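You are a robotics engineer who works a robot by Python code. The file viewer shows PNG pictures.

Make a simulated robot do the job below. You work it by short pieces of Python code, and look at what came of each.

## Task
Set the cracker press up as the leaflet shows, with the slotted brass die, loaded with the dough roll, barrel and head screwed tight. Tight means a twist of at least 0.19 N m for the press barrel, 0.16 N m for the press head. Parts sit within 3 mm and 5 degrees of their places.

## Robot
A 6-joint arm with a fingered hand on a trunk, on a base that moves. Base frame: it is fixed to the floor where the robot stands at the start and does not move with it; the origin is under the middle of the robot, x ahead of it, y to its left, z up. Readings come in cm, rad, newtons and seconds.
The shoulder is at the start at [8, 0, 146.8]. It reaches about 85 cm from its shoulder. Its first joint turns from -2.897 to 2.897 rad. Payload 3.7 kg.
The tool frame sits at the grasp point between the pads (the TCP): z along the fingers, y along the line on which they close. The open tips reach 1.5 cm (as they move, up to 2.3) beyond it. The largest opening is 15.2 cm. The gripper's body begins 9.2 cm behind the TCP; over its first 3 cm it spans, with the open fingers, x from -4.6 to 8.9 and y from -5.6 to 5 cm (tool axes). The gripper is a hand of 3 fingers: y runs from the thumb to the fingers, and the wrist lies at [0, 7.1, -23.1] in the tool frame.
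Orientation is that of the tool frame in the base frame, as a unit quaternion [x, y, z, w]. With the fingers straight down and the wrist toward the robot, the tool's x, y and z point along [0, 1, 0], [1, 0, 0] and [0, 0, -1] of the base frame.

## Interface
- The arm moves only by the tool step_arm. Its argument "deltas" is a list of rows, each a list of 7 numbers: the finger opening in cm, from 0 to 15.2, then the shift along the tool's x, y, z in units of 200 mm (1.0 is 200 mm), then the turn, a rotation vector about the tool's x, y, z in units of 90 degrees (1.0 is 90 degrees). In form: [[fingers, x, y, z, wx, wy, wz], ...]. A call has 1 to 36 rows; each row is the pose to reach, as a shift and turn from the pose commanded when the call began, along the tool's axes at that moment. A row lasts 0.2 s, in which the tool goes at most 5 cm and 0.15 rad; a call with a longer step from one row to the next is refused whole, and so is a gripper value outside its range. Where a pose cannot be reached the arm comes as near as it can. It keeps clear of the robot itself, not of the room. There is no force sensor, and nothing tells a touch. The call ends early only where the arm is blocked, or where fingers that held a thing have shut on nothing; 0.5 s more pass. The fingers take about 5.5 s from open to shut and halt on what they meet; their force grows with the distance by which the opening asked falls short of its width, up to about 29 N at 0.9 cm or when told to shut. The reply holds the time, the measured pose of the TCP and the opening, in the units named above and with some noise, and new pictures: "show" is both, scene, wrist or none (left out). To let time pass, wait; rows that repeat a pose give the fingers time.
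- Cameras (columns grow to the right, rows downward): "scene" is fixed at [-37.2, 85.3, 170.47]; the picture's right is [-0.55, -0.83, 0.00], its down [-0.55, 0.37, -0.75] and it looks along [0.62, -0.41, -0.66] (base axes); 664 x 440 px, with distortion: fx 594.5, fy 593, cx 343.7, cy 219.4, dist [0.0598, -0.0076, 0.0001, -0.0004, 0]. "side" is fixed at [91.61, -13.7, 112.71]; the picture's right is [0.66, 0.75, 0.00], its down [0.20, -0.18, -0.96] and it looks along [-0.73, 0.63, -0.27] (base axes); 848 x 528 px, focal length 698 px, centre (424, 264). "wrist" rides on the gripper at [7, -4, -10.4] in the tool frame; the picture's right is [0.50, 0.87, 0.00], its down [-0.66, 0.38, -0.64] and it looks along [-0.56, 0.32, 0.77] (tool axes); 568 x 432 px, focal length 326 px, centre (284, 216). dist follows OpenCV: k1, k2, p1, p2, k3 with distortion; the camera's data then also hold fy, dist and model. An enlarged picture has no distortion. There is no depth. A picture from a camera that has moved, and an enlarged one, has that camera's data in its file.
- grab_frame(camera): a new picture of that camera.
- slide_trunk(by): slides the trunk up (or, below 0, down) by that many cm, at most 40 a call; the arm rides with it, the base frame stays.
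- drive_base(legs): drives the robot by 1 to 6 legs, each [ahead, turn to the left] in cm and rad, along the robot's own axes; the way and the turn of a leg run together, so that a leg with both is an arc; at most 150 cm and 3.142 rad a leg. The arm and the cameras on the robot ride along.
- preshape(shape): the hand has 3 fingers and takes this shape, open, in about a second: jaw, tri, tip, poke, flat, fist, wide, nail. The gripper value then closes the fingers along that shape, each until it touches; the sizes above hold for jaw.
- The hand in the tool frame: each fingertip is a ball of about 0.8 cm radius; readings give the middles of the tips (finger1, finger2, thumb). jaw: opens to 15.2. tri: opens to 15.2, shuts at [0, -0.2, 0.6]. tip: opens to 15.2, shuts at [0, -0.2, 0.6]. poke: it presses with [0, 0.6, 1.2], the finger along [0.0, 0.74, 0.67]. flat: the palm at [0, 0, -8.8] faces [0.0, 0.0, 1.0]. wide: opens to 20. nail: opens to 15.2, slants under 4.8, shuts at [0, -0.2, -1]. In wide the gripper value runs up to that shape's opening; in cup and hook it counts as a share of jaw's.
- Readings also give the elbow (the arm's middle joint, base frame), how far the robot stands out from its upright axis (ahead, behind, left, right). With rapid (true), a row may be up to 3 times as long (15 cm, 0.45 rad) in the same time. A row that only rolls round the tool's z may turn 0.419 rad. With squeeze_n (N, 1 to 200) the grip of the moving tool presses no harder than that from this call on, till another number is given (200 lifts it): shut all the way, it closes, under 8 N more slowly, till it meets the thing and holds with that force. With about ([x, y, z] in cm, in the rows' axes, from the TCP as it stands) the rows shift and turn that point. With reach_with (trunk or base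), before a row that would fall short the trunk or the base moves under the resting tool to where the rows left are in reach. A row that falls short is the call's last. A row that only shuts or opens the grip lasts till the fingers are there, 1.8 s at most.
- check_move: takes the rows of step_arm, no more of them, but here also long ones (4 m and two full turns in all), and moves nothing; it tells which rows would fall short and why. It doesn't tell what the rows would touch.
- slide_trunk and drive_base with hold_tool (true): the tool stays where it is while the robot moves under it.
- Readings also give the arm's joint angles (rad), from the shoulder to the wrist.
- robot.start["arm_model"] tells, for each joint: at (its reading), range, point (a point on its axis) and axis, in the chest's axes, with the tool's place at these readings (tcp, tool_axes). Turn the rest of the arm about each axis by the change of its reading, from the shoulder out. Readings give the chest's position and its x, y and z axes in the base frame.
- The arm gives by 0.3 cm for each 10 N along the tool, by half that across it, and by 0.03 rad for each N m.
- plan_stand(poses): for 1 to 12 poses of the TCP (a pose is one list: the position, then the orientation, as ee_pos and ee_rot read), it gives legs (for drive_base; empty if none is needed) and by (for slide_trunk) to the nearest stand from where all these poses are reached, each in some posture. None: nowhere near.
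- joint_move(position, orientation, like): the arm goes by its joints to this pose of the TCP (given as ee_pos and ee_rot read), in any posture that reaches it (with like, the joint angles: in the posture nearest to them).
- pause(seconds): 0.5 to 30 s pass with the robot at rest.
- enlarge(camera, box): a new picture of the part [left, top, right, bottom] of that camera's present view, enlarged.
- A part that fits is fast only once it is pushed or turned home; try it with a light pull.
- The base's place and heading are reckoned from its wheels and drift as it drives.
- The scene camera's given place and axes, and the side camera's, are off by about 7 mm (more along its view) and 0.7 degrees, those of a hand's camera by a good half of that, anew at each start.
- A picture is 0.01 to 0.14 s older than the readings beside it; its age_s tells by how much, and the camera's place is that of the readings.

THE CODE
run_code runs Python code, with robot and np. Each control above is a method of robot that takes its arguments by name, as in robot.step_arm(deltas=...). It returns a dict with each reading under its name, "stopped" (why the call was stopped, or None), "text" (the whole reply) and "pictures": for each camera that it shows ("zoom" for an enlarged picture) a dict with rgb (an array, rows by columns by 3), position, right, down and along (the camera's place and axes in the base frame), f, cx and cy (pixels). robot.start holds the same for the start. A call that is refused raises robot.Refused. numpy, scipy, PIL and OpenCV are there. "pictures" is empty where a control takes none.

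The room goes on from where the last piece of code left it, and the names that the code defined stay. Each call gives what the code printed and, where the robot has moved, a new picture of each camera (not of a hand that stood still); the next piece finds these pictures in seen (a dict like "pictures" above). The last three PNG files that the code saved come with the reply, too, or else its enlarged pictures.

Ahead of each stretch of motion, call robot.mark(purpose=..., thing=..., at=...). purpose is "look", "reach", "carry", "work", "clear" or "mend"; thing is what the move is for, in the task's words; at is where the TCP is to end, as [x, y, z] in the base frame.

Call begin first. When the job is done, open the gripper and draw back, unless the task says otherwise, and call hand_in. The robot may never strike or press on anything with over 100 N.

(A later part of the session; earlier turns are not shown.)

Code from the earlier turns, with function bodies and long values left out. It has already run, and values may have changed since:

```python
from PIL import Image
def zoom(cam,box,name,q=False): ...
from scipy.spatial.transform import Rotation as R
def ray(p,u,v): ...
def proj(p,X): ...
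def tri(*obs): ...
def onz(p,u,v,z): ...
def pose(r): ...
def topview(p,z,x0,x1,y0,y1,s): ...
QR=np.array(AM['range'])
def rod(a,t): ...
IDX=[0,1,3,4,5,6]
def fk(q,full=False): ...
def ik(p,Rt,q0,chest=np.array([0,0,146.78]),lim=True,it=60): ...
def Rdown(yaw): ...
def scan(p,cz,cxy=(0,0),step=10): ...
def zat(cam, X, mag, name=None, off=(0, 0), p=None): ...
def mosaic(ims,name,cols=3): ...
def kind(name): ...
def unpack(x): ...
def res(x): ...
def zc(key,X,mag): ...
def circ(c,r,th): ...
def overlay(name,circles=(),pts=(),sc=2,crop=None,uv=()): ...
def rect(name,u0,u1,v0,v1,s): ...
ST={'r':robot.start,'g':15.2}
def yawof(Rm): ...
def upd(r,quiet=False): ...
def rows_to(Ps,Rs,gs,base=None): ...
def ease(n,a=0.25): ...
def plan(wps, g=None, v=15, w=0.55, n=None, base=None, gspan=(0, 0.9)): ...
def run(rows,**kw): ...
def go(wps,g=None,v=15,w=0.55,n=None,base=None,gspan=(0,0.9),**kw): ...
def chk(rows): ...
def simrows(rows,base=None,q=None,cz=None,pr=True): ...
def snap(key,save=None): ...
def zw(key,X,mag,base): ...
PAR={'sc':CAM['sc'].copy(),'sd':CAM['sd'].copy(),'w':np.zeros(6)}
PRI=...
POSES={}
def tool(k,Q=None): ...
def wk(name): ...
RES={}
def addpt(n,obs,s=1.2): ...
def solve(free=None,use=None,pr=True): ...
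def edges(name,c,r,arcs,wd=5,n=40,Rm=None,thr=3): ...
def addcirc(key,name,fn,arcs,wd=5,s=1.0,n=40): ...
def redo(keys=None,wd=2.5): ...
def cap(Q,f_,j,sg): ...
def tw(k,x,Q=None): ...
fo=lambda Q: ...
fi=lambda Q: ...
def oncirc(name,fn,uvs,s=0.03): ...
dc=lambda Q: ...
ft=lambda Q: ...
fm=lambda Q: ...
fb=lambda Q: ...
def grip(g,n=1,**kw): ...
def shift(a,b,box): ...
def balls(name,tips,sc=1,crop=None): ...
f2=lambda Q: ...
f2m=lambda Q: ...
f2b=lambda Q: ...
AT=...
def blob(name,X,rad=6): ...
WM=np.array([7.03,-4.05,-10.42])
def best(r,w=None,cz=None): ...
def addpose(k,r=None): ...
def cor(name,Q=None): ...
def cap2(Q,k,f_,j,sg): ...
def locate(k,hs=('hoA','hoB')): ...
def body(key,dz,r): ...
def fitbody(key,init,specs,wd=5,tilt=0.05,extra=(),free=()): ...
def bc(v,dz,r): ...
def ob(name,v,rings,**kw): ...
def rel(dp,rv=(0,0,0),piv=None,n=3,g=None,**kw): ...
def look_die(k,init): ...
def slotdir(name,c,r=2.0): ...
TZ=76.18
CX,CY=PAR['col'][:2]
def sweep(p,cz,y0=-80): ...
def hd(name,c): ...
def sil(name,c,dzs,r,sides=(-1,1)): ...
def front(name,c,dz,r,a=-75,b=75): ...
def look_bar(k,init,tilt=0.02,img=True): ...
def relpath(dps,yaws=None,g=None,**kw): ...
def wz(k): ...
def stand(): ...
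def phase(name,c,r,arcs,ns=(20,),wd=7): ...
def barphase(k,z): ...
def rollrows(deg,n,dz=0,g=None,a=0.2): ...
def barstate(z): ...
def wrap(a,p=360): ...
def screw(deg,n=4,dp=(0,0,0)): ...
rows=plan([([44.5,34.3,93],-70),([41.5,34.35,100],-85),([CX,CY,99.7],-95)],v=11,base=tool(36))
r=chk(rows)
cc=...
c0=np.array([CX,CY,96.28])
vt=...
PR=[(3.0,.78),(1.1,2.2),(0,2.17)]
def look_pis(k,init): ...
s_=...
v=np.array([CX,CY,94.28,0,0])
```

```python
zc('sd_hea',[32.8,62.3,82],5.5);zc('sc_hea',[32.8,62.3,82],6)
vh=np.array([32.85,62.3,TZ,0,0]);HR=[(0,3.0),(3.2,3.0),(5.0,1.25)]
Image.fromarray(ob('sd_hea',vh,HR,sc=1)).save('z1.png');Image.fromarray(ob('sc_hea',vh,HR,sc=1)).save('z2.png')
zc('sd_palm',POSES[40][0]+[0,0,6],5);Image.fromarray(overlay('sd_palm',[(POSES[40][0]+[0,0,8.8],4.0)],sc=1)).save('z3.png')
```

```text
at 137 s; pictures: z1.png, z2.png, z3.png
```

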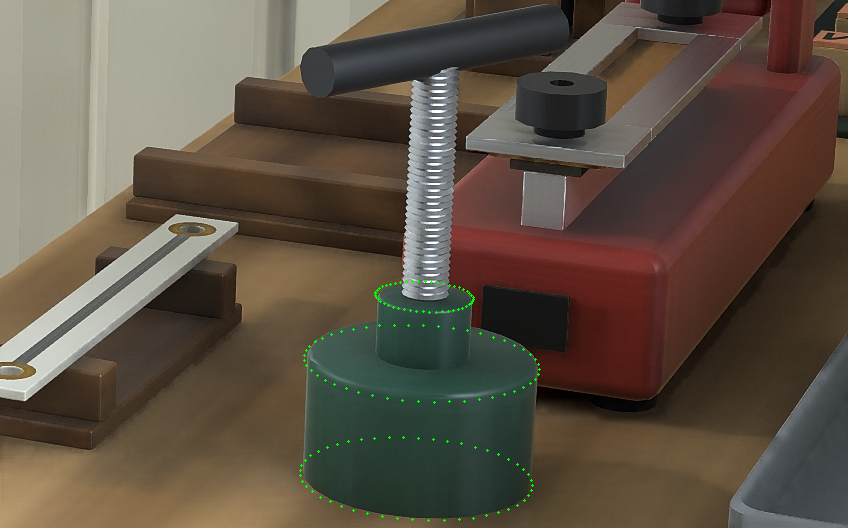

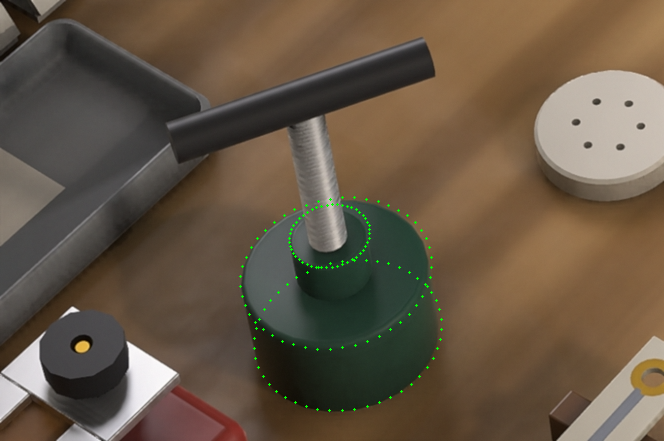

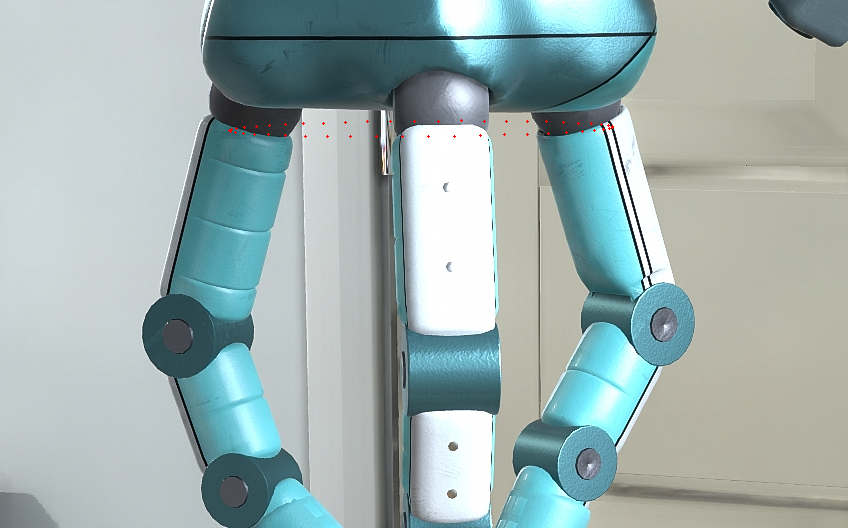

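```python
init=np.array([32.85,62.3,TZ])
vh=fitbody('H',init,front('sd_hea',init,0,2.95,-60,60)+sil('sd_hea',init,(.6,1.5,2.5),3.0)+sil('sd_hea',init,(4.4,4.6),1.22)+front('sc_hea',init,0,2.95,-60,60)+[('sc_hea',3.15,2.95,[(-110,-50),(20,60)])],wd=4,tilt=0.001)
h1=tri((cor('sd_hea'),317,71.5),(cor('sc_hea'),429,57));h2=tri((cor('sd_hea'),556,27),(cor('sc_hea'),172.5,142));print(h1,h2,(h1[0]+h2[0])/2)
d=h2[0]-h1[0];HH=np.degrees(np.arctan2(d[1],d[0]));print('handle',HH,np.linalg.norm(d))
print('leg',onz(cor('sc_all'),444,318,0),'edge',onz(cor('sc_all'),500,140,TZ),onz(cor('sc_all'),250,430,TZ))
print('slipper',onz(cor('w40'),480,240,0),'mat',onz(cor('w40'),385,278,0))
def sweep2(d,dz):
    ch=np.zeros(3);p=[8+d,0,-dz];q,e=ik(p,Rdown(-130),[0.1,0.5,0,1.3,0.55,-1.5,2.3],ch);o=[]
    for sg in(1,-1):
        qq=q;last=-130
        for y in np.arange(-130,-130+sg*200,sg*2):
            q2,e=ik(p,Rdown(y),qq,ch)
            if e>0.03:break
            qq=q2;last=y
        o.append((int(last),qq[3].round(2),qq[5].round(2)))
    return o
for d in(47,48,49,50,51,52):print(d,sweep2(d,48.0),sweep2(d,48.5))
```

```text
no edges H2
cost 31.0 {'H0': 0.3, 'H1': 1.9, 'H3': 2.3, 'H4': 0.8, 'H5': 0.6, 'H6': 0.3, 'H7': 0.9}
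H [32.801 62.38  76.189  0.001  0.001] +- [0.005 0.005 0.004 0.001 0.001]
(array([32.213, 58.418, 87.775]), [0.023, 0.023]) (array([33.491, 66.319, 87.767]), [0.064, 0.064]) [32.852 62.368 87.771]
handle 80.81380258196266 8.003179725736587
leg [ 53.451 -18.742   0.   ] edge [ 50.308 -24.278  76.18 ] [12.908 70.117 76.18 ]
slipper [-16.389 -93.871   0.   ] mat [-58.999 -70.305   0.   ]
47 [(-68, np.float64(1.04), np.float64(-2.0)), (-172, np.float64(1.61), np.float64(-1.25))] [(-64, np.float64(0.99), np.float64(-2.01)), (-172, np.float64(1.6), np.float64(-1.23))]
48 [(-62, np.float64(0.9), np.float64(-2.0)), (-172, np.float64(1.57), np.float64(-1.24))] [(-58, np.float64(0.84), np.float64(-2.0)), (-172, np.float64(1.55), np.float64(-1.22))]
49 [(-48, np.float64(0.64), np.float64(-2.0)), (-172, np.float64(1.52), np.float64(-1.22))] [(-32, np.float64(0.24), np.float64(-1.9)), (-172, np.float64(1.5), np.float64(-1.2))]
50 [(-44, np.float64(0.31), np.float64(-1.87)), (-172, np.float64(1.47), np.float64(-1.2))] [(-46, np.float64(0.24), np.float64(-1.81)), (-172, np.float64(1.46), np.float64(-1.18))]
51 [(-56, np.float64(0.34), np.float64(-1.8)), (-172, np.float64(1.42), np.float64(-1.18))] [(-58, np.float64(0.31), np.float64(-1.76)), (-172, np.float64(1.4), np.float64(-1.16))]
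52 [(-66, np.float64(0.34), np.float64(-1.72)), (-172, np.float64(1.37), np.float64(-1.16))] [(-68, np.float64(0.33), np.float64(-1.69)), (-172, np.float64(1.35), np.float64(-1.14))]
at 137 s; pictures: none, as the robot has not moved
```

```python
HX,HY=32.83,62.37
robot.mark(purpose='reach',thing='press head',at=[HX,HY,80.8])
r=upd(robot.drive_base(legs=[[10,0.35]]));print(r['text'])
OD={'R':np.eye(3),'t':np.zeros(3)}
def pose(r): return OD['R']@np.array(r['ee_pos'],float)+OD['t'],OD['R']@R.from_quat(r['ee_rot']).as_matrix()
def chest(r): return OD['R']@np.array(r['chest position'],float)+OD['t'],OD['R']@R.from_matrix(np.array(r['chest axes']).T).as_matrix()
def best(r,w=None):
    P,Rm=pose(r);p,Rf=fk(np.array(r['joint angles']));c,Rc_=chest(r);Ps=[P,c+Rc_@p];Rs=[Rm,Rc_@Rf]
    if w is not None: Rs.append(OD['R']@R.from_matrix(np.stack([w['right'],w['down'],w['along']],1)@AT.T).as_matrix())
    Ra=R.from_matrix(np.array(Rs)).mean().as_matrix()
    if w is not None: Ps.append(OD['R']@w['position']+OD['t']-Ra@WM)
    if np.ptp(Ps,axis=0).max()>0.5: print('spread',Ps)
    return np.mean(Ps,0),Ra
def simrows(rows,base=None,q=None,dz=0,pr=True):
    P,Rm=base or pose(ST['r']);q=np.array(ST['r']['joint angles']) if q is None else q;c,Rc_=chest(ST['r']);c[2]+=dz
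    es=[];mg=[];dq=[]
    for r_ in rows:
        p=P+Rm@np.array(r_[1:4])*20;Rt=Rm@R.from_rotvec(np.array(r_[4:])*np.pi/2).as_matrix()
        q2,e=ik(Rc_.T@(p-c),Rc_.T@Rt,q,np.zeros(3));dq.append(np.abs(q2-q).max());q=q2;es.append(e);mg.append(np.minimum(q-QR[:,0],QR[:,1]-q)[IDX])
    if pr: print('n',len(rows),'maxerr %.2f'%max(es),'at',int(np.argmax(es)),'margins',np.min(mg,0),'maxdq %.2f'%max(dq),'qend',q)
    return q
snap('w41');addpose(41);print(POSES[41][0])
zc('sd_t41',POSES[41][0]+[0,0,3],5)
Image.fromarray(balls('sd_t41',np.array([tw(41,t) for t in ST['r']['fingertips']]))[:,200:650]).save('z1.png')
```

```text
t 138.7 P [ 29.9   45.76 100.75] yaw -74.7 tilt [-0.002  0.002] w 3.63 cz 135.71 stop None 
  q [-0.82, 0.438, 0.0, 1.993, 0.422, -1.822, 2.712] tips [[2.27, 1.31, 0.69], [-2.29, 1.31, 0.57], [0.02, -2.56, 0.63]]
time: 138.7
ee_pos: [29.9, 45.76, 100.75]
ee_rot: [0.991, 0.133, -0.001, -0.001]
grip_width: 3.63
shape: jaw
fingertips: [[2.27, 1.31, 0.69], [-2.29, 1.31, 0.57], [0.02, -2.56, 0.63]]
joint angles: [-0.82, 0.438, 0.0, 1.993, 0.422, -1.822, 2.712]
elbow: [23.88, 20.73, 106.36]
trunk travel left (down, up): [-71.8, 12.2]
robot x, y, heading: [9.69, 1.7, 0.348]
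stands out: [44.0, 26.8, 41.5, 30.4]
chest position: [9.81, 1.82, 135.71]
chest axes: [[0.9391, 0.3435, -0.0009], [-0.3435, 0.9391, -0.0004], [0.0007, 0.0007, 1.0]]
[ 29.913  45.825 100.754]
at 139 s; pictures: scene, wrist, side, z1.png
```

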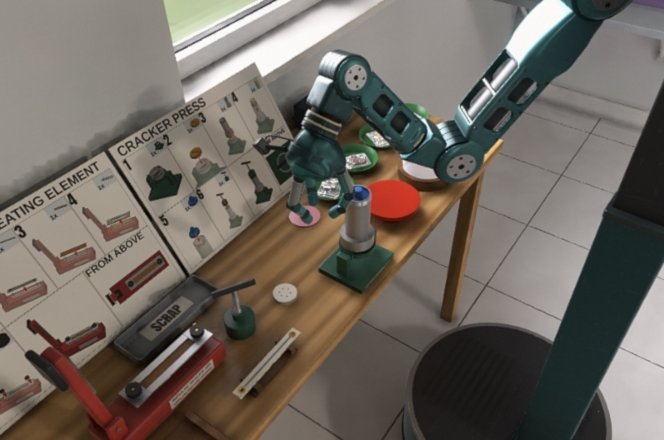

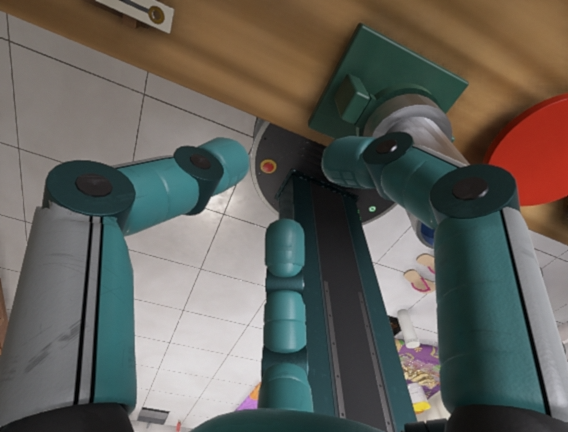

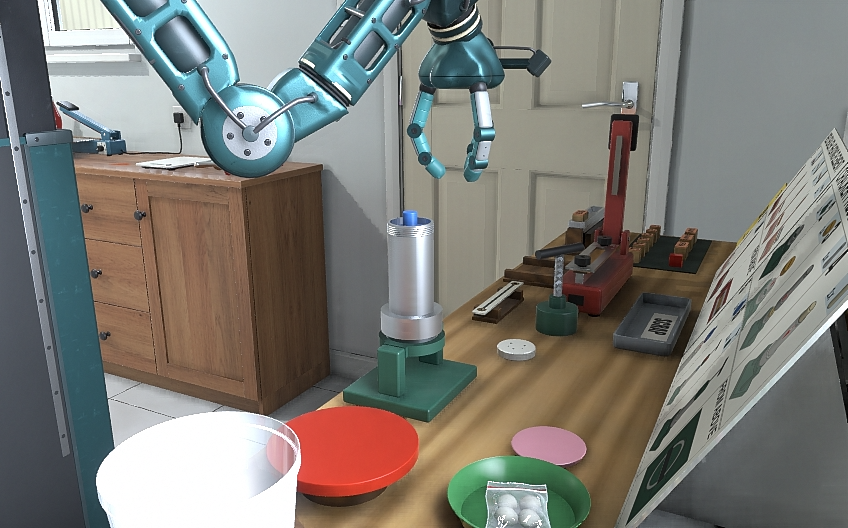

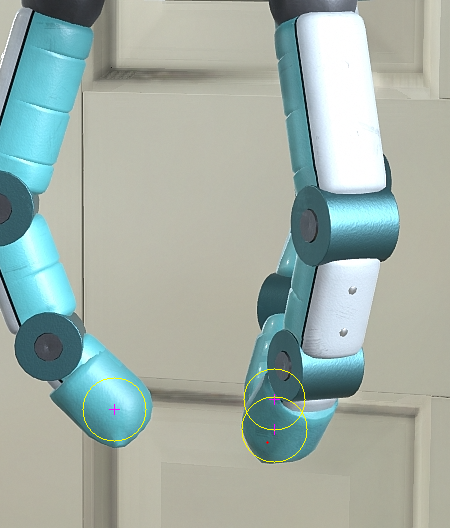

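```python
rows=plan([([31.9,57.5,96.5],-71),([HX,HY,91],HH-150)],g=7.6,v=12,base=tool(41));q=simrows(rows)
for dz in(-7,-9): simrows(rows_to([np.array([HX,HY,80.8])],[Rdown(HH-150)],[5]),q=q,dz=dz)
r=chk(rows)
if 'short' not in r['text'].split('\n')[0]:
    run(rows,squeeze_n=14);snap('w42');addpose(42);print(POSES[42][0])
    zw('w42_d',[HX,HY,85],2.2,'w42');zc('sd_t42',[HX,HY,90],5);zc('sc_t42',[HX,HY,90],6)
    HR=[(0,3.0),(3.2,2.95),(5.0,1.2)];tips=np.array([tw(42,t) for t in ST['r']['fingertips']])
    mosaic([ob('w42_d',vh,HR,sc=1,pts=[h1[0],h2[0]]),balls('sd_t42',tips)[:440,150:700]],'z1.png',2)
```

```text
n 11 maxerr 0.00 at 6 margins [1.981 1.318 0.598 2.383 0.198 0.295] maxdq 0.16 qend [-0.881  0.846  0.     0.797  0.48  -1.121  2.344]
n 1 maxerr 0.00 at 0 margins [1.981 1.285 0.572 2.34  1.025 0.745] maxdq 0.19 qend [-0.881  0.879  0.     0.607  0.522 -0.982  2.257]
n 1 maxerr 0.00 at 0 margins [1.981 1.309 0.697 2.371 0.936 0.687] maxdq 0.07 qend [-0.881  0.855  0.     0.732  0.492 -1.071  2.315]
11 every row is in reach
fingertips at the last pose, as now bent (base frame): [[35.4, 61.9, 90.5], [31.1, 60.3, 90.5], [31.9, 64.7, 90.5]]
t 141.4 P [32.7  62.21 91.02] yaw -69.5 tilt [0.006 0.001] w 7.55 cz 135.65 stop None 
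  q [-0.883, 0.841, 0.0, 0.81, 0.471, -1.122, 2.353] tips [[4.04, 2.27, 0.56], [-3.99, 2.26, 0.61], [0.05, -4.56, 0.58]]
[32.731 62.286 91.067]
at 141 s; pictures: scene, wrist, side, z1.png
```

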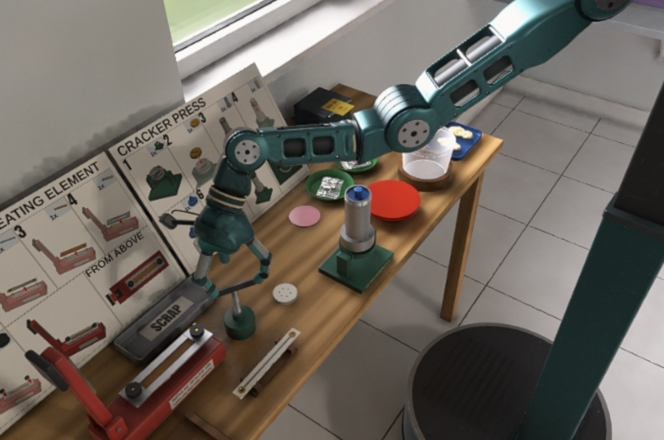

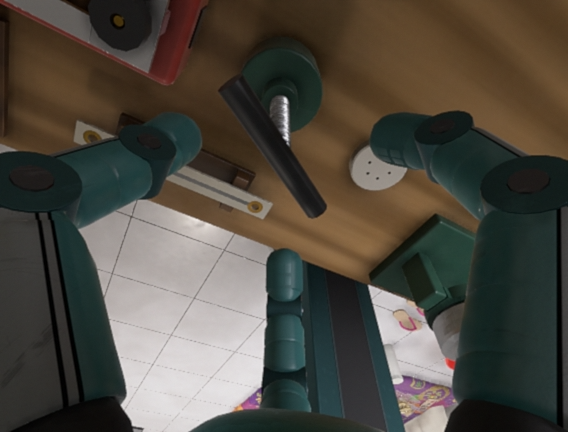

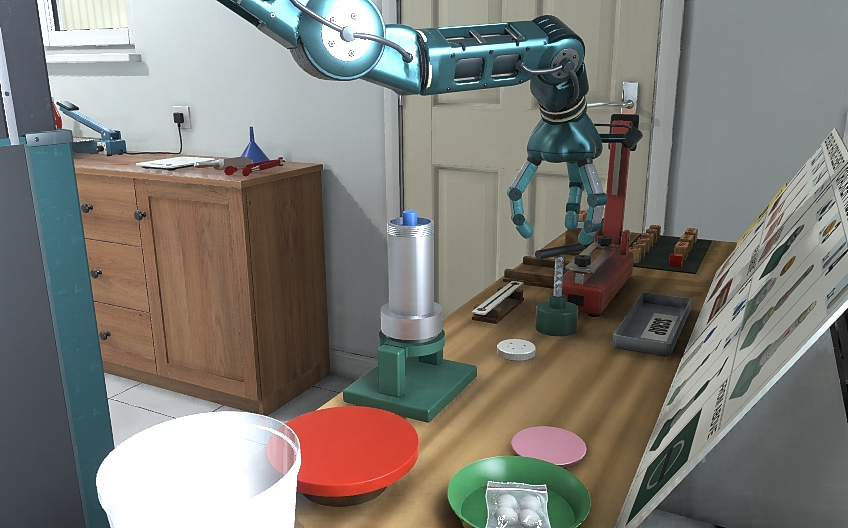

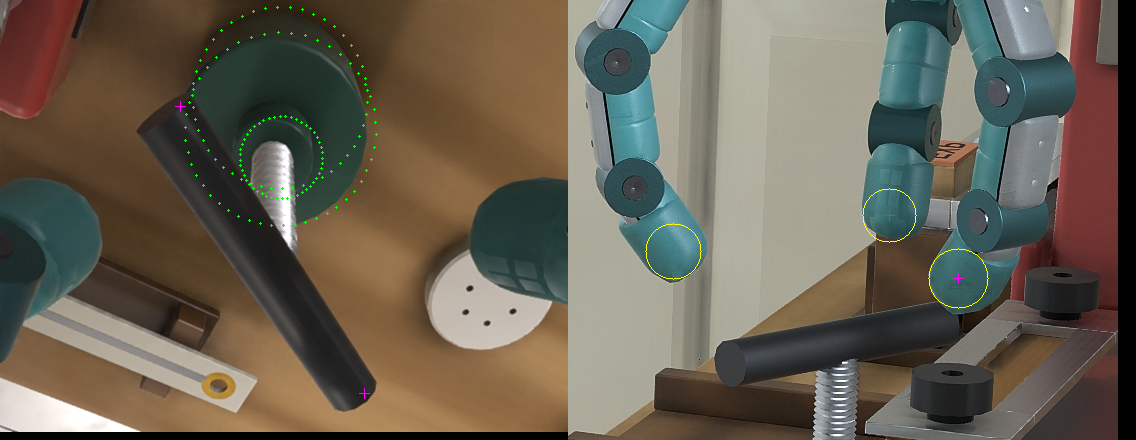

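```python
print([proj(cor('w42_d'),PAR[k]) for k in('hoA','hoB','hoC','eye')])
ob_=[(PAR['hoA'],blob('w42_d',(487,323),6),1),(PAR['hoC'],blob('w42_d',(470,289),6),1),(PAR['eye'],(218.5,386),1.5),(h2[0],(164,113),2.5),(h1[0],(355,397),2.5)]
cand=[blob('w42_d',c,6) for c in((470,289),(466,312),(487,323),(513,312))]
ob_=[(PAR[h],min(cand,key=lambda c:np.linalg.norm(c-proj(cor('w42_d'),PAR[h])-[-8,2])),1) for h in('hoA','hoB','hoC')]+ob_[2:]
def register(k,ob_,name,apply=True):
    PRI['e%d'%k]=(np.zeros(6),np.array([.6,.6,.05,.001,.001,.01]))
    RES['reg']=lambda Q:np.concatenate([(proj(cor(name,Q),X)-uv)/s for X,uv,s in ob_])
    solve(['e%d'%k],['reg']);print(RES.pop('reg')(PAR));e=PAR['e%d'%k];print(e,tool(k)[0],yawof(tool(k)[1]))
    if apply:
        dR=R.from_rotvec([0,0,e[5]]).as_matrix();P=POSES[k][0];t=P+[e[0],e[1],0]-dR@P;OD['t']=dR@OD['t']+t;OD['R']=dR@OD['R']
register(42,ob_,'w42_d')
Image.fromarray(ob('w42_d',vh,HR,sc=1,pts=[h1[0],h2[0]])).save('z1.png')
```

```text
[array([519.418, 311.125]), array([493.379, 323.039]), array([472.227, 311.889]), array([223.567, 385.851])]
cost 1.5 {'reg': 0.4}
[ 0.171 -0.022  0.057  0.143  0.135  0.206 -0.256  0.945  0.341 -0.448
 -0.75  -0.669]
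[ 0.276 -0.12   0.01  -0.     0.    -0.006] [33.007 62.165 91.077] -69.78759131675409
at 141 s; pictures: z1.png
```

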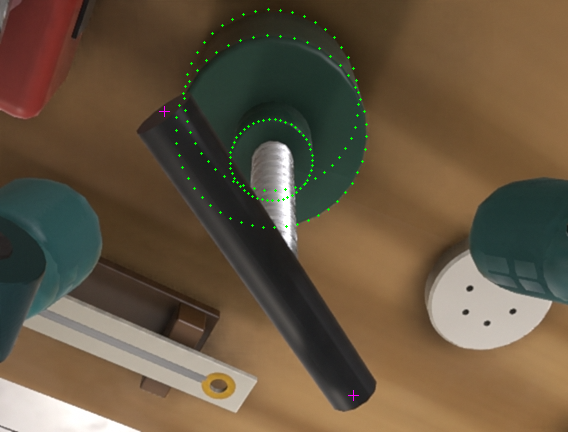

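```python
go([([HX,HY,90],HH-150),([HX,HY,88.1],HH-150)],v=5,base=tool(42))
upd(robot.slide_trunk(by=-7.3))
snap('w43');addpose(43);print(POSES[43][0])
zc('sd_t43',[HX,HY,83],5);tips=np.array([tw(43,t) for t in ST['r']['fingertips']])
mosaic([ob('w43',vh,HR,sc=1,pts=[h1[0],h2[0]]),balls('sd_t43',tips)[:,150:700]],'z1.png',2)
```

```text
t 142.5 P [32.907 62.26  87.97 ] yaw -69.0 tilt [ 0.001 -0.006] w 7.55 cz 135.65 stop None 
  q [-0.885, 0.895, 0.0, 0.579, 0.524, -0.981, 2.25] tips [[4.04, 2.27, 0.56], [-3.99, 2.26, 0.61], [0.05, -4.56, 0.58]]
t 143.9 P [32.957 62.29  80.91 ] yaw -69.0 tilt [ 0.001 -0.004] w 7.55 cz 128.24 stop None 
  q [-0.885, 0.894, 0.0, 0.59, 0.522, -0.988, 2.253] tips [[4.04, 2.27, 0.56], [-3.99, 2.26, 0.61], [0.05, -4.56, 0.58]]
[32.888 62.298 80.792]
at 144 s; pictures: scene, wrist, side, z1.png
```

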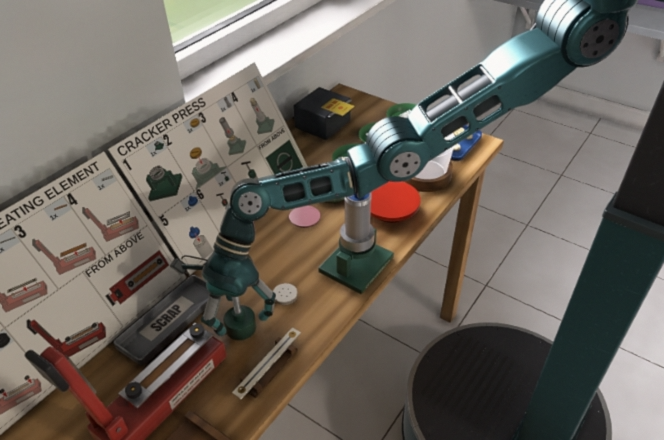

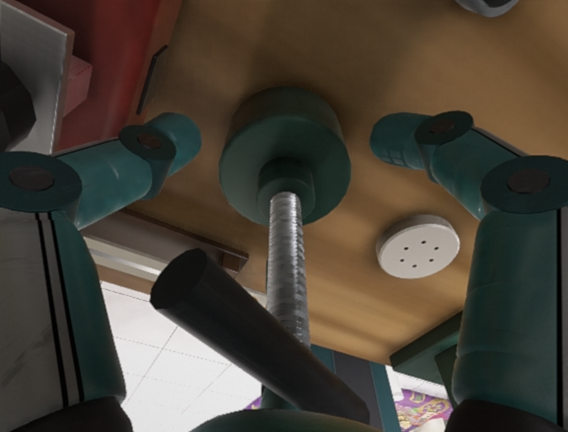

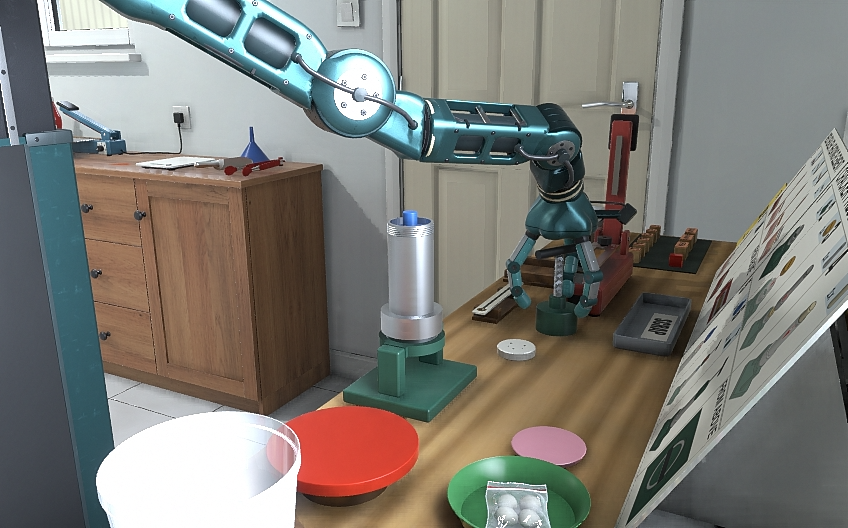

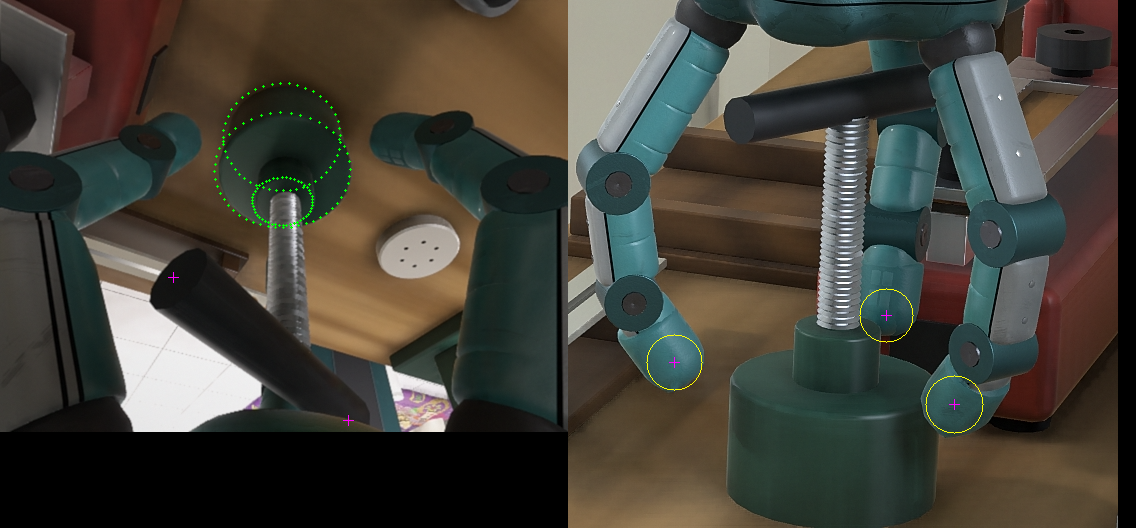

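```python
run([[g,0,0,-0.08/20,0,0,0] for g in(7,6.4,5.8,5.2,4.6,4.0,3.4,0)],squeeze_n=12)
if ST['r']['grip_width']>2.7: grip(0)
snap('w44');addpose(44);print(POSES[44][0])
zc('sd_t44',[HX,HY,83],5)
mosaic([ob('w44',vh,HR,sc=1,pts=[h1[0],h2[0]]),ob('sd_t44',vh,HR,sc=1,pts=[h1[0],h2[0]])[:,150:700]],'z1.png',2)
```

```text
t 147.4 P [32.826 62.201 80.87 ] yaw -69.0 tilt [ 0.001 -0.006] w 2.98 cz 128.24 stop None 
  q [-0.885, 0.885, 0.0, 0.609, 0.518, -0.997, 2.262] tips [[1.5, 0.93, 0.39], [-1.39, 0.79, 0.41], [0.13, -1.91, 0.33]]
t 147.7 P [32.826 62.201 80.87 ] yaw -69.0 tilt [ 0.001 -0.006] w 3.02 cz 128.24 stop None 
  q [-0.885, 0.885, 0.0, 0.609, 0.518, -0.997, 2.262] tips [[1.5, 0.93, 0.39], [-1.39, 0.79, 0.41], [0.13, -1.91, 0.33]]
[32.85  62.204 80.851]
at 148 s; pictures: scene, wrist, side, z1.png
```

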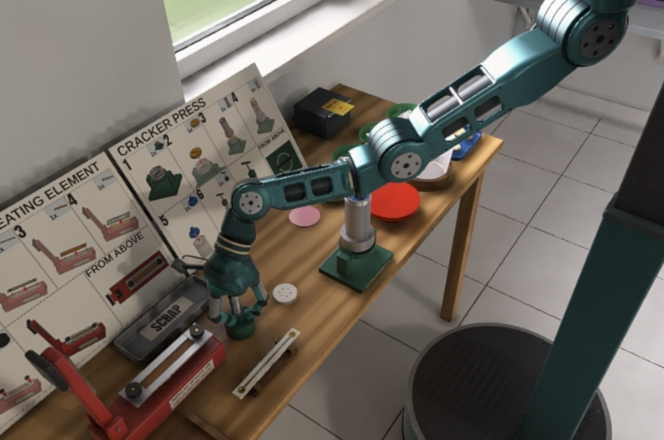

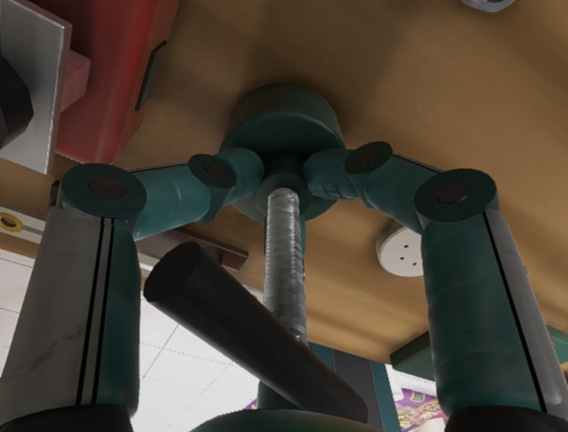

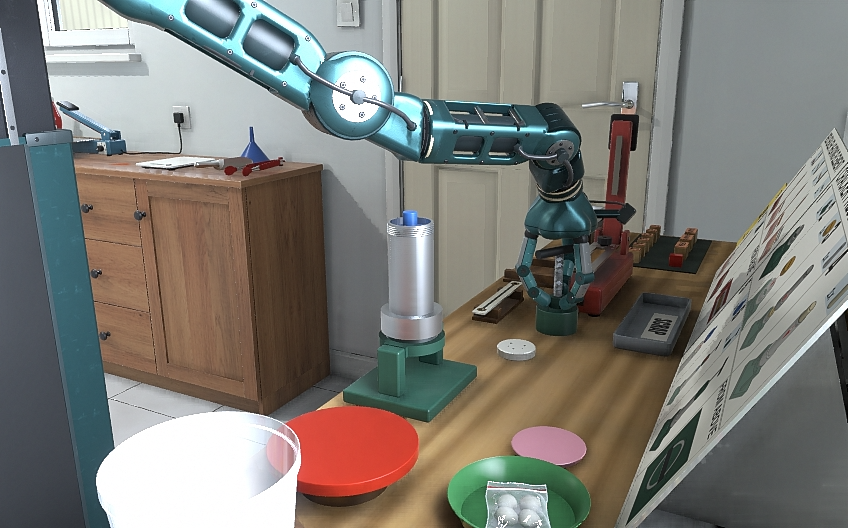

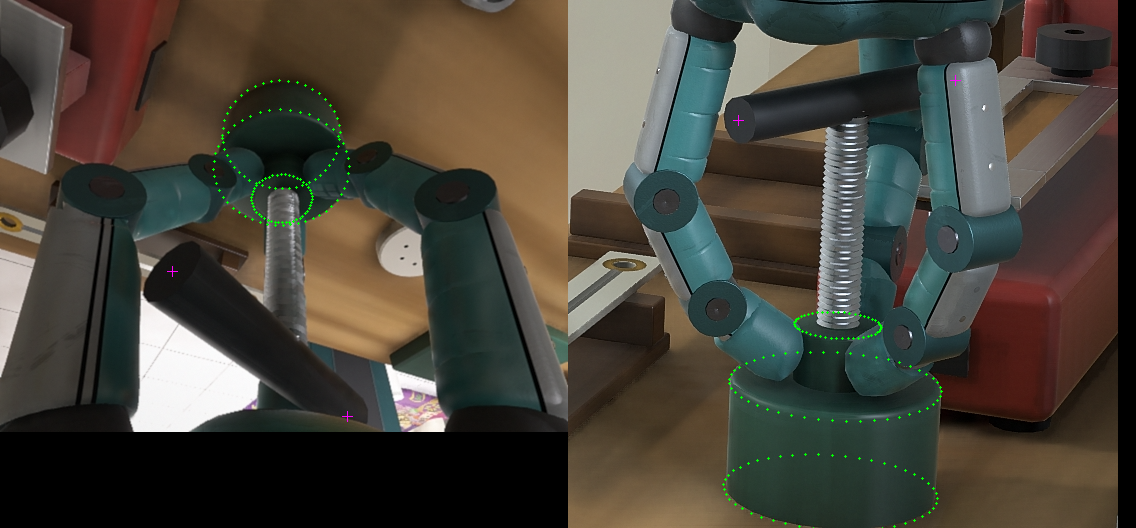

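```python
robot.mark(purpose='carry',thing='press head',at=[CX,CY,99.9])
run([[0,0,0,-z/20,0,0,0] for z in (0.4,1.0)])
snap('w45');addpose(45);s_=shift('w44','w45',(262,180,310,330));s2=shift('w44','w45',(140,235,260,360));print(s_,s2)
zc('sd_t45',[HX,HY,83],5)
if ST['r']['stopped'] is None and max(abs(s2[0]),abs(s2[1]))<10:
    up=ST['r']['trunk travel left (down, up)'][1];print(up)
    upd(robot.slide_trunk(by=up-0.05))
    snap('w46');addpose(46);print(shift('w44','w46',(140,235,260,360)),POSES[46][0],ST['r']['trunk travel left (down, up)'])
Image.fromarray(ob('sd_t45',vh+[0,0,1,0,0],HR,sc=1)[:,150:700]).save('z1.png')
```

```text
t 148.6 P [32.857 62.33  81.83 ] yaw -69.0 tilt [ 0.001 -0.006] w 3.02 cz 128.24 stop None 
  q [-0.885, 0.873, 0.0, 0.674, 0.503, -1.042, 2.29] tips [[1.5, 0.93, 0.39], [-1.39, 0.79, 0.41], [0.13, -1.91, 0.33]]
(-1, 0, 0.9279531240463257) (-1, 0, 0.9654141068458557)
19.5
t 151.6 P [ 32.977  62.32  101.15 ] yaw -69.0 tilt [ 0.001 -0.006] w 3.0 cz 147.79 stop None 
  q [-0.883, 0.878, 0.0, 0.66, 0.506, -1.035, 2.285] tips [[1.5, 0.93, 0.39], [-1.36, 0.87, 0.3], [0.13, -1.91, 0.33]]
(0, 3, 0.817416250705719) [ 32.946  62.41  101.167] [-83.9, 0.1]
at 152 s; pictures: scene, wrist, side, z1.png
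```

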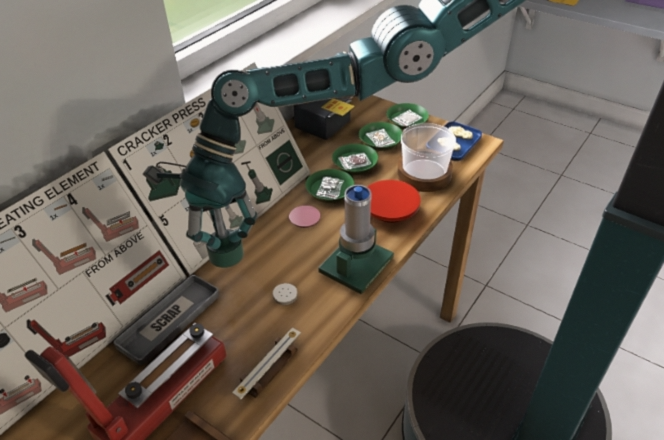

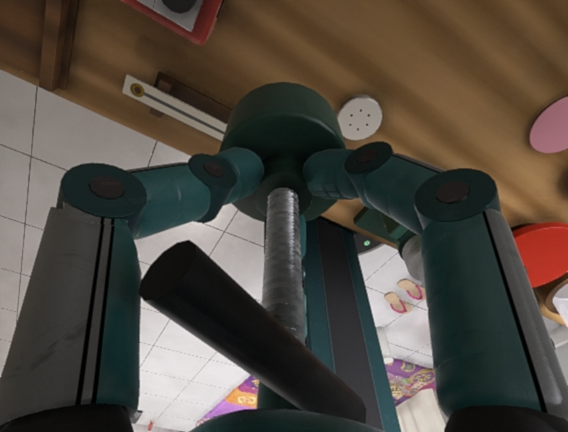

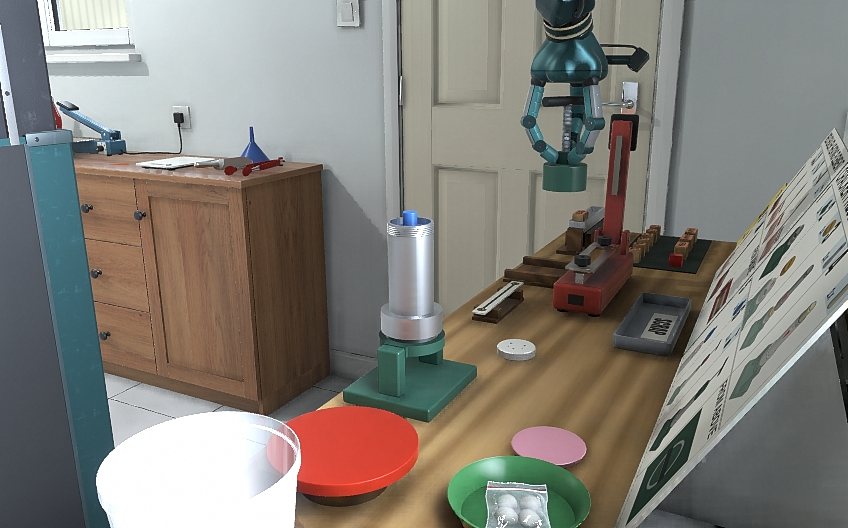

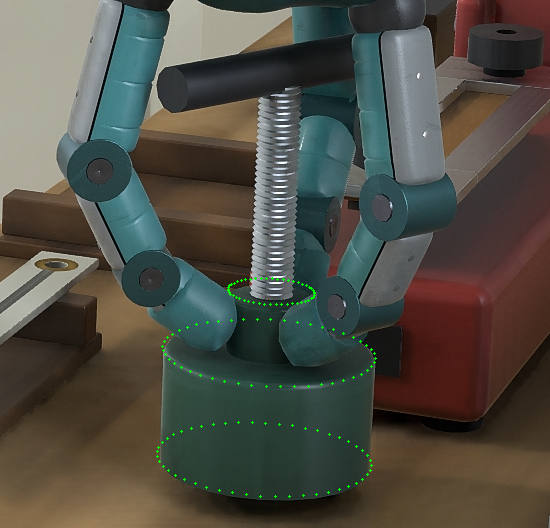

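```python
from scipy.optimize import brentq
c,Rc_=chest(ST['r']);Ph=POSES[46][0]
def after(a,th):
    t=Rc_@np.array([a*np.sin(th)/th,a*(1-np.cos(th))/th,0]);dR=R.from_rotvec([0,0,th]).as_matrix()
    S=c+t+dR@Rc_@[8,0,0];return S,c+t+dR@(Ph-c),c+t
for th in(-0.35,-0.45,-0.5,-0.55):
    a=brentq(lambda a:np.hypot(*(after(a,th)[0][:2]-[CX,CY]))-49.4,-40,0);S,Hn,cb=after(a,th)
    print(th,round(a,2),'S',S[:2],'az %.1f'%np.degrees(np.arctan2(CY-S[1],CX-S[0])),'hand',Hn,'gap %.1f'%np.hypot(*(Hn[:2]-[CX,CY])),'base',cb[:2])
for d in(48.6,49,49.3,49.6,50,50.4):print(d,[(s_[0][0],float(s_[0][1]),float(s_[0][2])) for s_ in(sweep2(d,47.9),sweep2(d,48.3),sweep2(d,45.5))])
```

```text
-0.35 -18.1 S [-0.048 -1.246] az 46.3 hand [ 34.559  47.715 101.173] gap 13.3 base [-8.048 -1.208]
-0.45 -18.09 S [-0.153 -1.145] az 46.1 hand [ 39.169  44.116 101.172] gap 10.9 base [-8.11  -0.309]
-0.5 -18.08 S [-0.209 -1.092] az 46.0 hand [ 41.327  42.147 101.172] gap 10.6 base [-8.113  0.141]
-0.55 -18.07 S [-0.267 -1.036] az 46.0 hand [ 43.378  40.073 101.172] gap 10.9 base [-8.1   0.59]
48.6 [(-56, 0.79, -2.01), (-52, 0.73, -2.01), (-70, 1.02, -2.01)]
49 [(-50, 0.67, -2.01), (-30, 0.24, -1.9), (-68, 0.97, -2.01)]
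49.3 [(-32, 0.24, -1.9), (-36, 0.3, -1.91), (-66, 0.93, -2.01)]
49.6 [(-38, 0.32, -1.91), (-40, 0.27, -1.87), (-64, 0.88, -2.01)]
50 [(-44, 0.34, -1.89), (-46, 0.33, -1.86), (-62, 0.82, -2.0)]
50.4 [(-48, 0.28, -1.83), (-50, 0.26, -1.8), (-56, 0.7, -2.0)]
at 152 s; pictures: none, as the robot has not moved
```

```python
th=-0.42;a=brentq(lambda a:np.hypot(*(after(a,th)[0][:2]-[CX,CY]))-49.85,-40,0);print(a)
upd(robot.drive_base(legs=[[round(a,2),th]]))
snap('w47');addpose(47);s2=shift('w46','w47',(140,235,260,360));print(s2,POSES[47][0])
def dist():
    c,Rc_=chest(ST['r']);S=c+Rc_@[8,0,0];return np.hypot(CX-S[0],CY-S[1]),np.degrees(np.arctan2(CY-S[1],CX-S[0]))
print(dist())
P=POSES[47][0];mid=P+(np.array([CX,CY,0])-P)*0.3;mid[2]=103.0
rows=plan([(mid,-78),([CX,CY,102.8],-38)],v=7,w=0.5,base=tool(47));simrows(rows)
r=chk(rows)
if 'short' not in r['text'].split('\n')[0] and ST['r']['stopped'] is None and max(abs(s2[0]),abs(s2[1]))<12:
    run(rows);snap('w48');addpose(48);print(shift('w46','w48',(140,235,260,360)),POSES[48][0])
    zc('sd_t48',[CX,CY,103],3.5);zc('sc_t48',[CX,CY,101],5.5)
    v=np.r_[POSES[48][0]-[0,0,4.62],0,0]
    mosaic([ob('sd_t48',v,HR,sc=1,circles=cc)[:,200:650],ob('sc_t48',v,HR,sc=1,circles=cc)[:,100:550]],'z1.png',2)
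```

```text
-18.669989060951792
t 153.8 P [ 37.578  45.103 101.33 ] yaw -93.1 tilt [-0.004 -0.004] w 3.0 cz 147.83 stop None 
  q [-0.885, 0.878, 0.0, 0.661, 0.504, -1.037, 2.286] tips [[1.5, 0.93, 0.39], [-1.36, 0.87, 0.3], [0.13, -1.91, 0.33]]
(0, -2, 0.9794155955314636) [ 37.625  45.076 101.247]
(np.float64(49.68011497438425), np.float64(46.11659122796242))
n 16 maxerr 0.00 at 2 margins [1.981 1.294 0.648 2.144 0.121 0.724] maxdq 0.08 qend [-0.742  0.696  0.     1.086  0.718 -1.886  1.525]
16 every row is in reach
fingertips at the last pose, as now bent (base frame): [[35.6, 35.2, 102.4], [33.7, 33.0, 102.5], [32.4, 35.7, 102.4]]
t 157.6 P [ 33.995  34.303 102.77 ] yaw -38.0 tilt [0.002 0.001] w 2.99 cz 147.83 stop None 
  q [-0.742, 0.693, 0.0, 1.089, 0.714, -1.885, 1.522] tips [[1.5, 0.93, 0.39], [-1.36, 0.87, 0.3], [0.13, -1.91, 0.33]]
(3, -3, 0.8132069110870361) [ 34.047  34.381 102.749]
at 158 s; pictures: scene, wrist, side, z1.png
```

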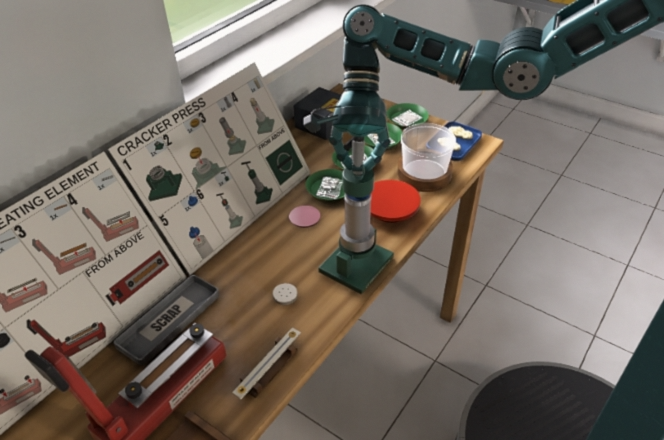

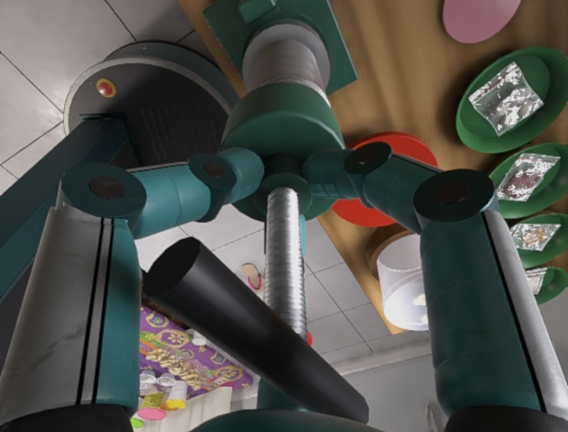

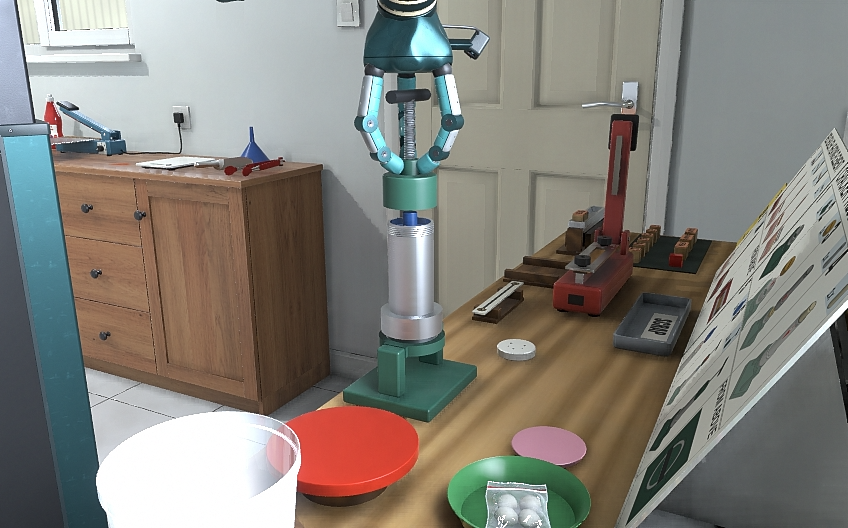

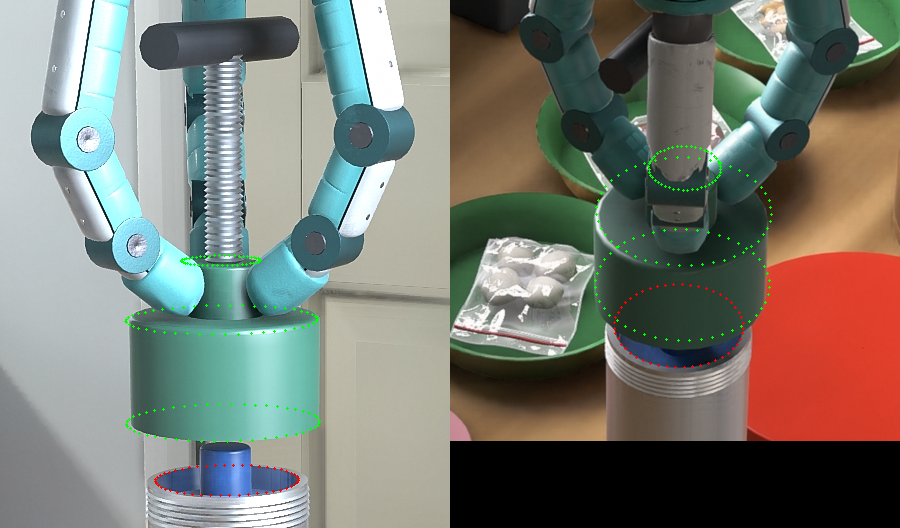

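```python
HR=[(0,2.9),(3.2,2.85),(5.0,1.2)]
def look_head(k,init,img=True):
    a,b,c='sd_h%d'%k,'sc_h%d'%k,'sd_g%d'%k;init=np.array(init)
    zc(a,[CX,CY,init[2]+1.5],6);zc(b,[CX,CY,init[2]+4],6);zc(c,[CX,CY,init[2]+9.3],6)
    v=fitbody('H',init,front(a,init,0,2.9,-65,65)+sil(a,init,(.4,1,1.6,2.2,2.8),2.9)+front(b,init,0,2.9,-70,70)+sil(b,init,(.7,1.5,2.3),2.9),wd=7,tilt=0.02)
    print('off',v[:3]-vt[:3])
    if img: mosaic([ob(a,v,HR,sc=1,circles=cc)[:,220:630],ob(c,v,[(6,.6),(8,.6),(10.5,.6)],sc=1)[:,220:630],ob(b,v,HR,sc=1,circles=cc)[:,130:540]],'z1.png')
    return v
vh=look_head(48,POSES[48][0]+[0.05,0.05,-4.6])
```

```text
cost 57.8 {'H0': 0.4, 'H1': 1.9, 'H2': 1.6, 'H3': 1.7, 'H4': 1.8, 'H5': 2.0, 'H6': 2.2, 'H7': 1.6, 'H8': 0.6, 'H9': 1.2}
H [34.056 34.455 98.093  0.006  0.005] +- [0.029 0.024 0.012 0.004 0.003]
off [-0.028 -0.031  1.816]
at 158 s; pictures: z1.png
```

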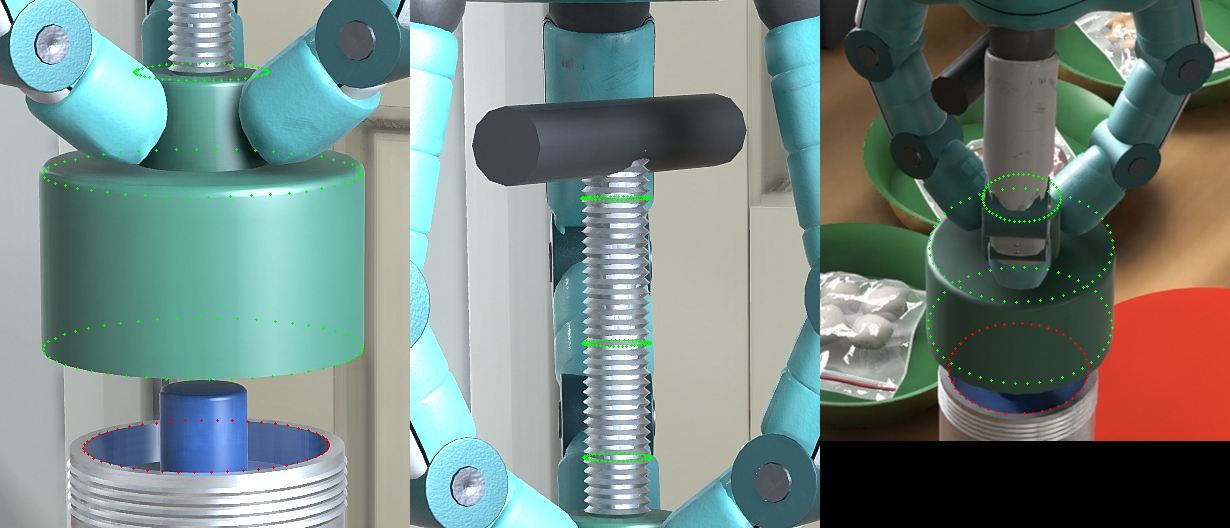

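```python
HRAD=2.94;HR=[(0,HRAD),(3.2,2.85),(5.0,1.2)]
def look_head(k,init,img=True):
    a,b,c='sd_h%d'%k,'sc_h%d'%k,'sd_g%d'%k;init=np.array(init)
    zc(a,[CX,CY,96.6],6);zc(b,[CX,CY,99.5],6);zc(c,[CX,CY,104.5],6)
    v=fitbody('H',init,front(a,init,0,HRAD,-65,65)+sil(a,init,(.4,1,1.6,2.2,2.8),HRAD)+front(b,init,0,HRAD,-70,70)+sil(b,init,(.7,1.5,2.3),HRAD),wd=7,tilt=0.02)
    print('off',v[:3]-vt[:3])
    if img: mosaic([ob(a,v,HR,sc=1)[:,220:630],ob(c,v,[(6,.6),(8,.6),(10.5,.6)],sc=1)[:,180:670],ob(b,v,HR,sc=1)[:,180:490]],'z1.png')
    return v
relpath([[.03,.03,-.5],[.04,.04,-1.2],[.04,.04,-1.7],[.04,.04,-2.0],[.04,.04,-2.3]])
snap('w49');addpose(49);s2=shift('w48','w49',(140,235,260,360));print(s2,POSES[49][0])
vh=look_head(49,[CX,CY,POSES[49][0][2]-4.65])
if vh[2]<95.95 and max(abs(s2[0]),abs(s2[1]))<12:
    relpath([[0,0,-.3],[0,0,-.55],[0,0,-(vh[2]-95.12)]])
    snap('w50');addpose(50);s2=shift('w48','w50',(140,235,260,360));print(s2,POSES[50][0])
    vh=look_head(50,[CX,CY,POSES[50][0][2]-4.6])
```

```text
t 159.1 P [ 34.096  34.533 100.85 ] yaw -38.1 tilt [0.005 0.003] w 3.05 cz 147.79 stop None 
  q [-0.744, 0.695, 0.0, 1.011, 0.7, -1.824, 1.468] tips [[1.48, 0.86, 0.33], [-1.36, 0.87, 0.3], [0.13, -1.91, 0.33]]
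(-16, -12, 0.7591528296470642) [ 34.107  34.557 100.852]
cost 18.5 {'H0': 1.1, 'H1': 0.3, 'H2': 0.5, 'H3': 0.3, 'H4': 0.5, 'H5': 0.8, 'H6': 0.5, 'H7': 0.5, 'H8': 0.4, 'H9': 0.5}
H [33.977 34.675 96.048 -0.005  0.019] +- [0.019 0.015 0.008 0.004 0.004]
off [-0.107  0.189 -0.229]
at 159 s; pictures: scene, wrist, side, z1.png
```

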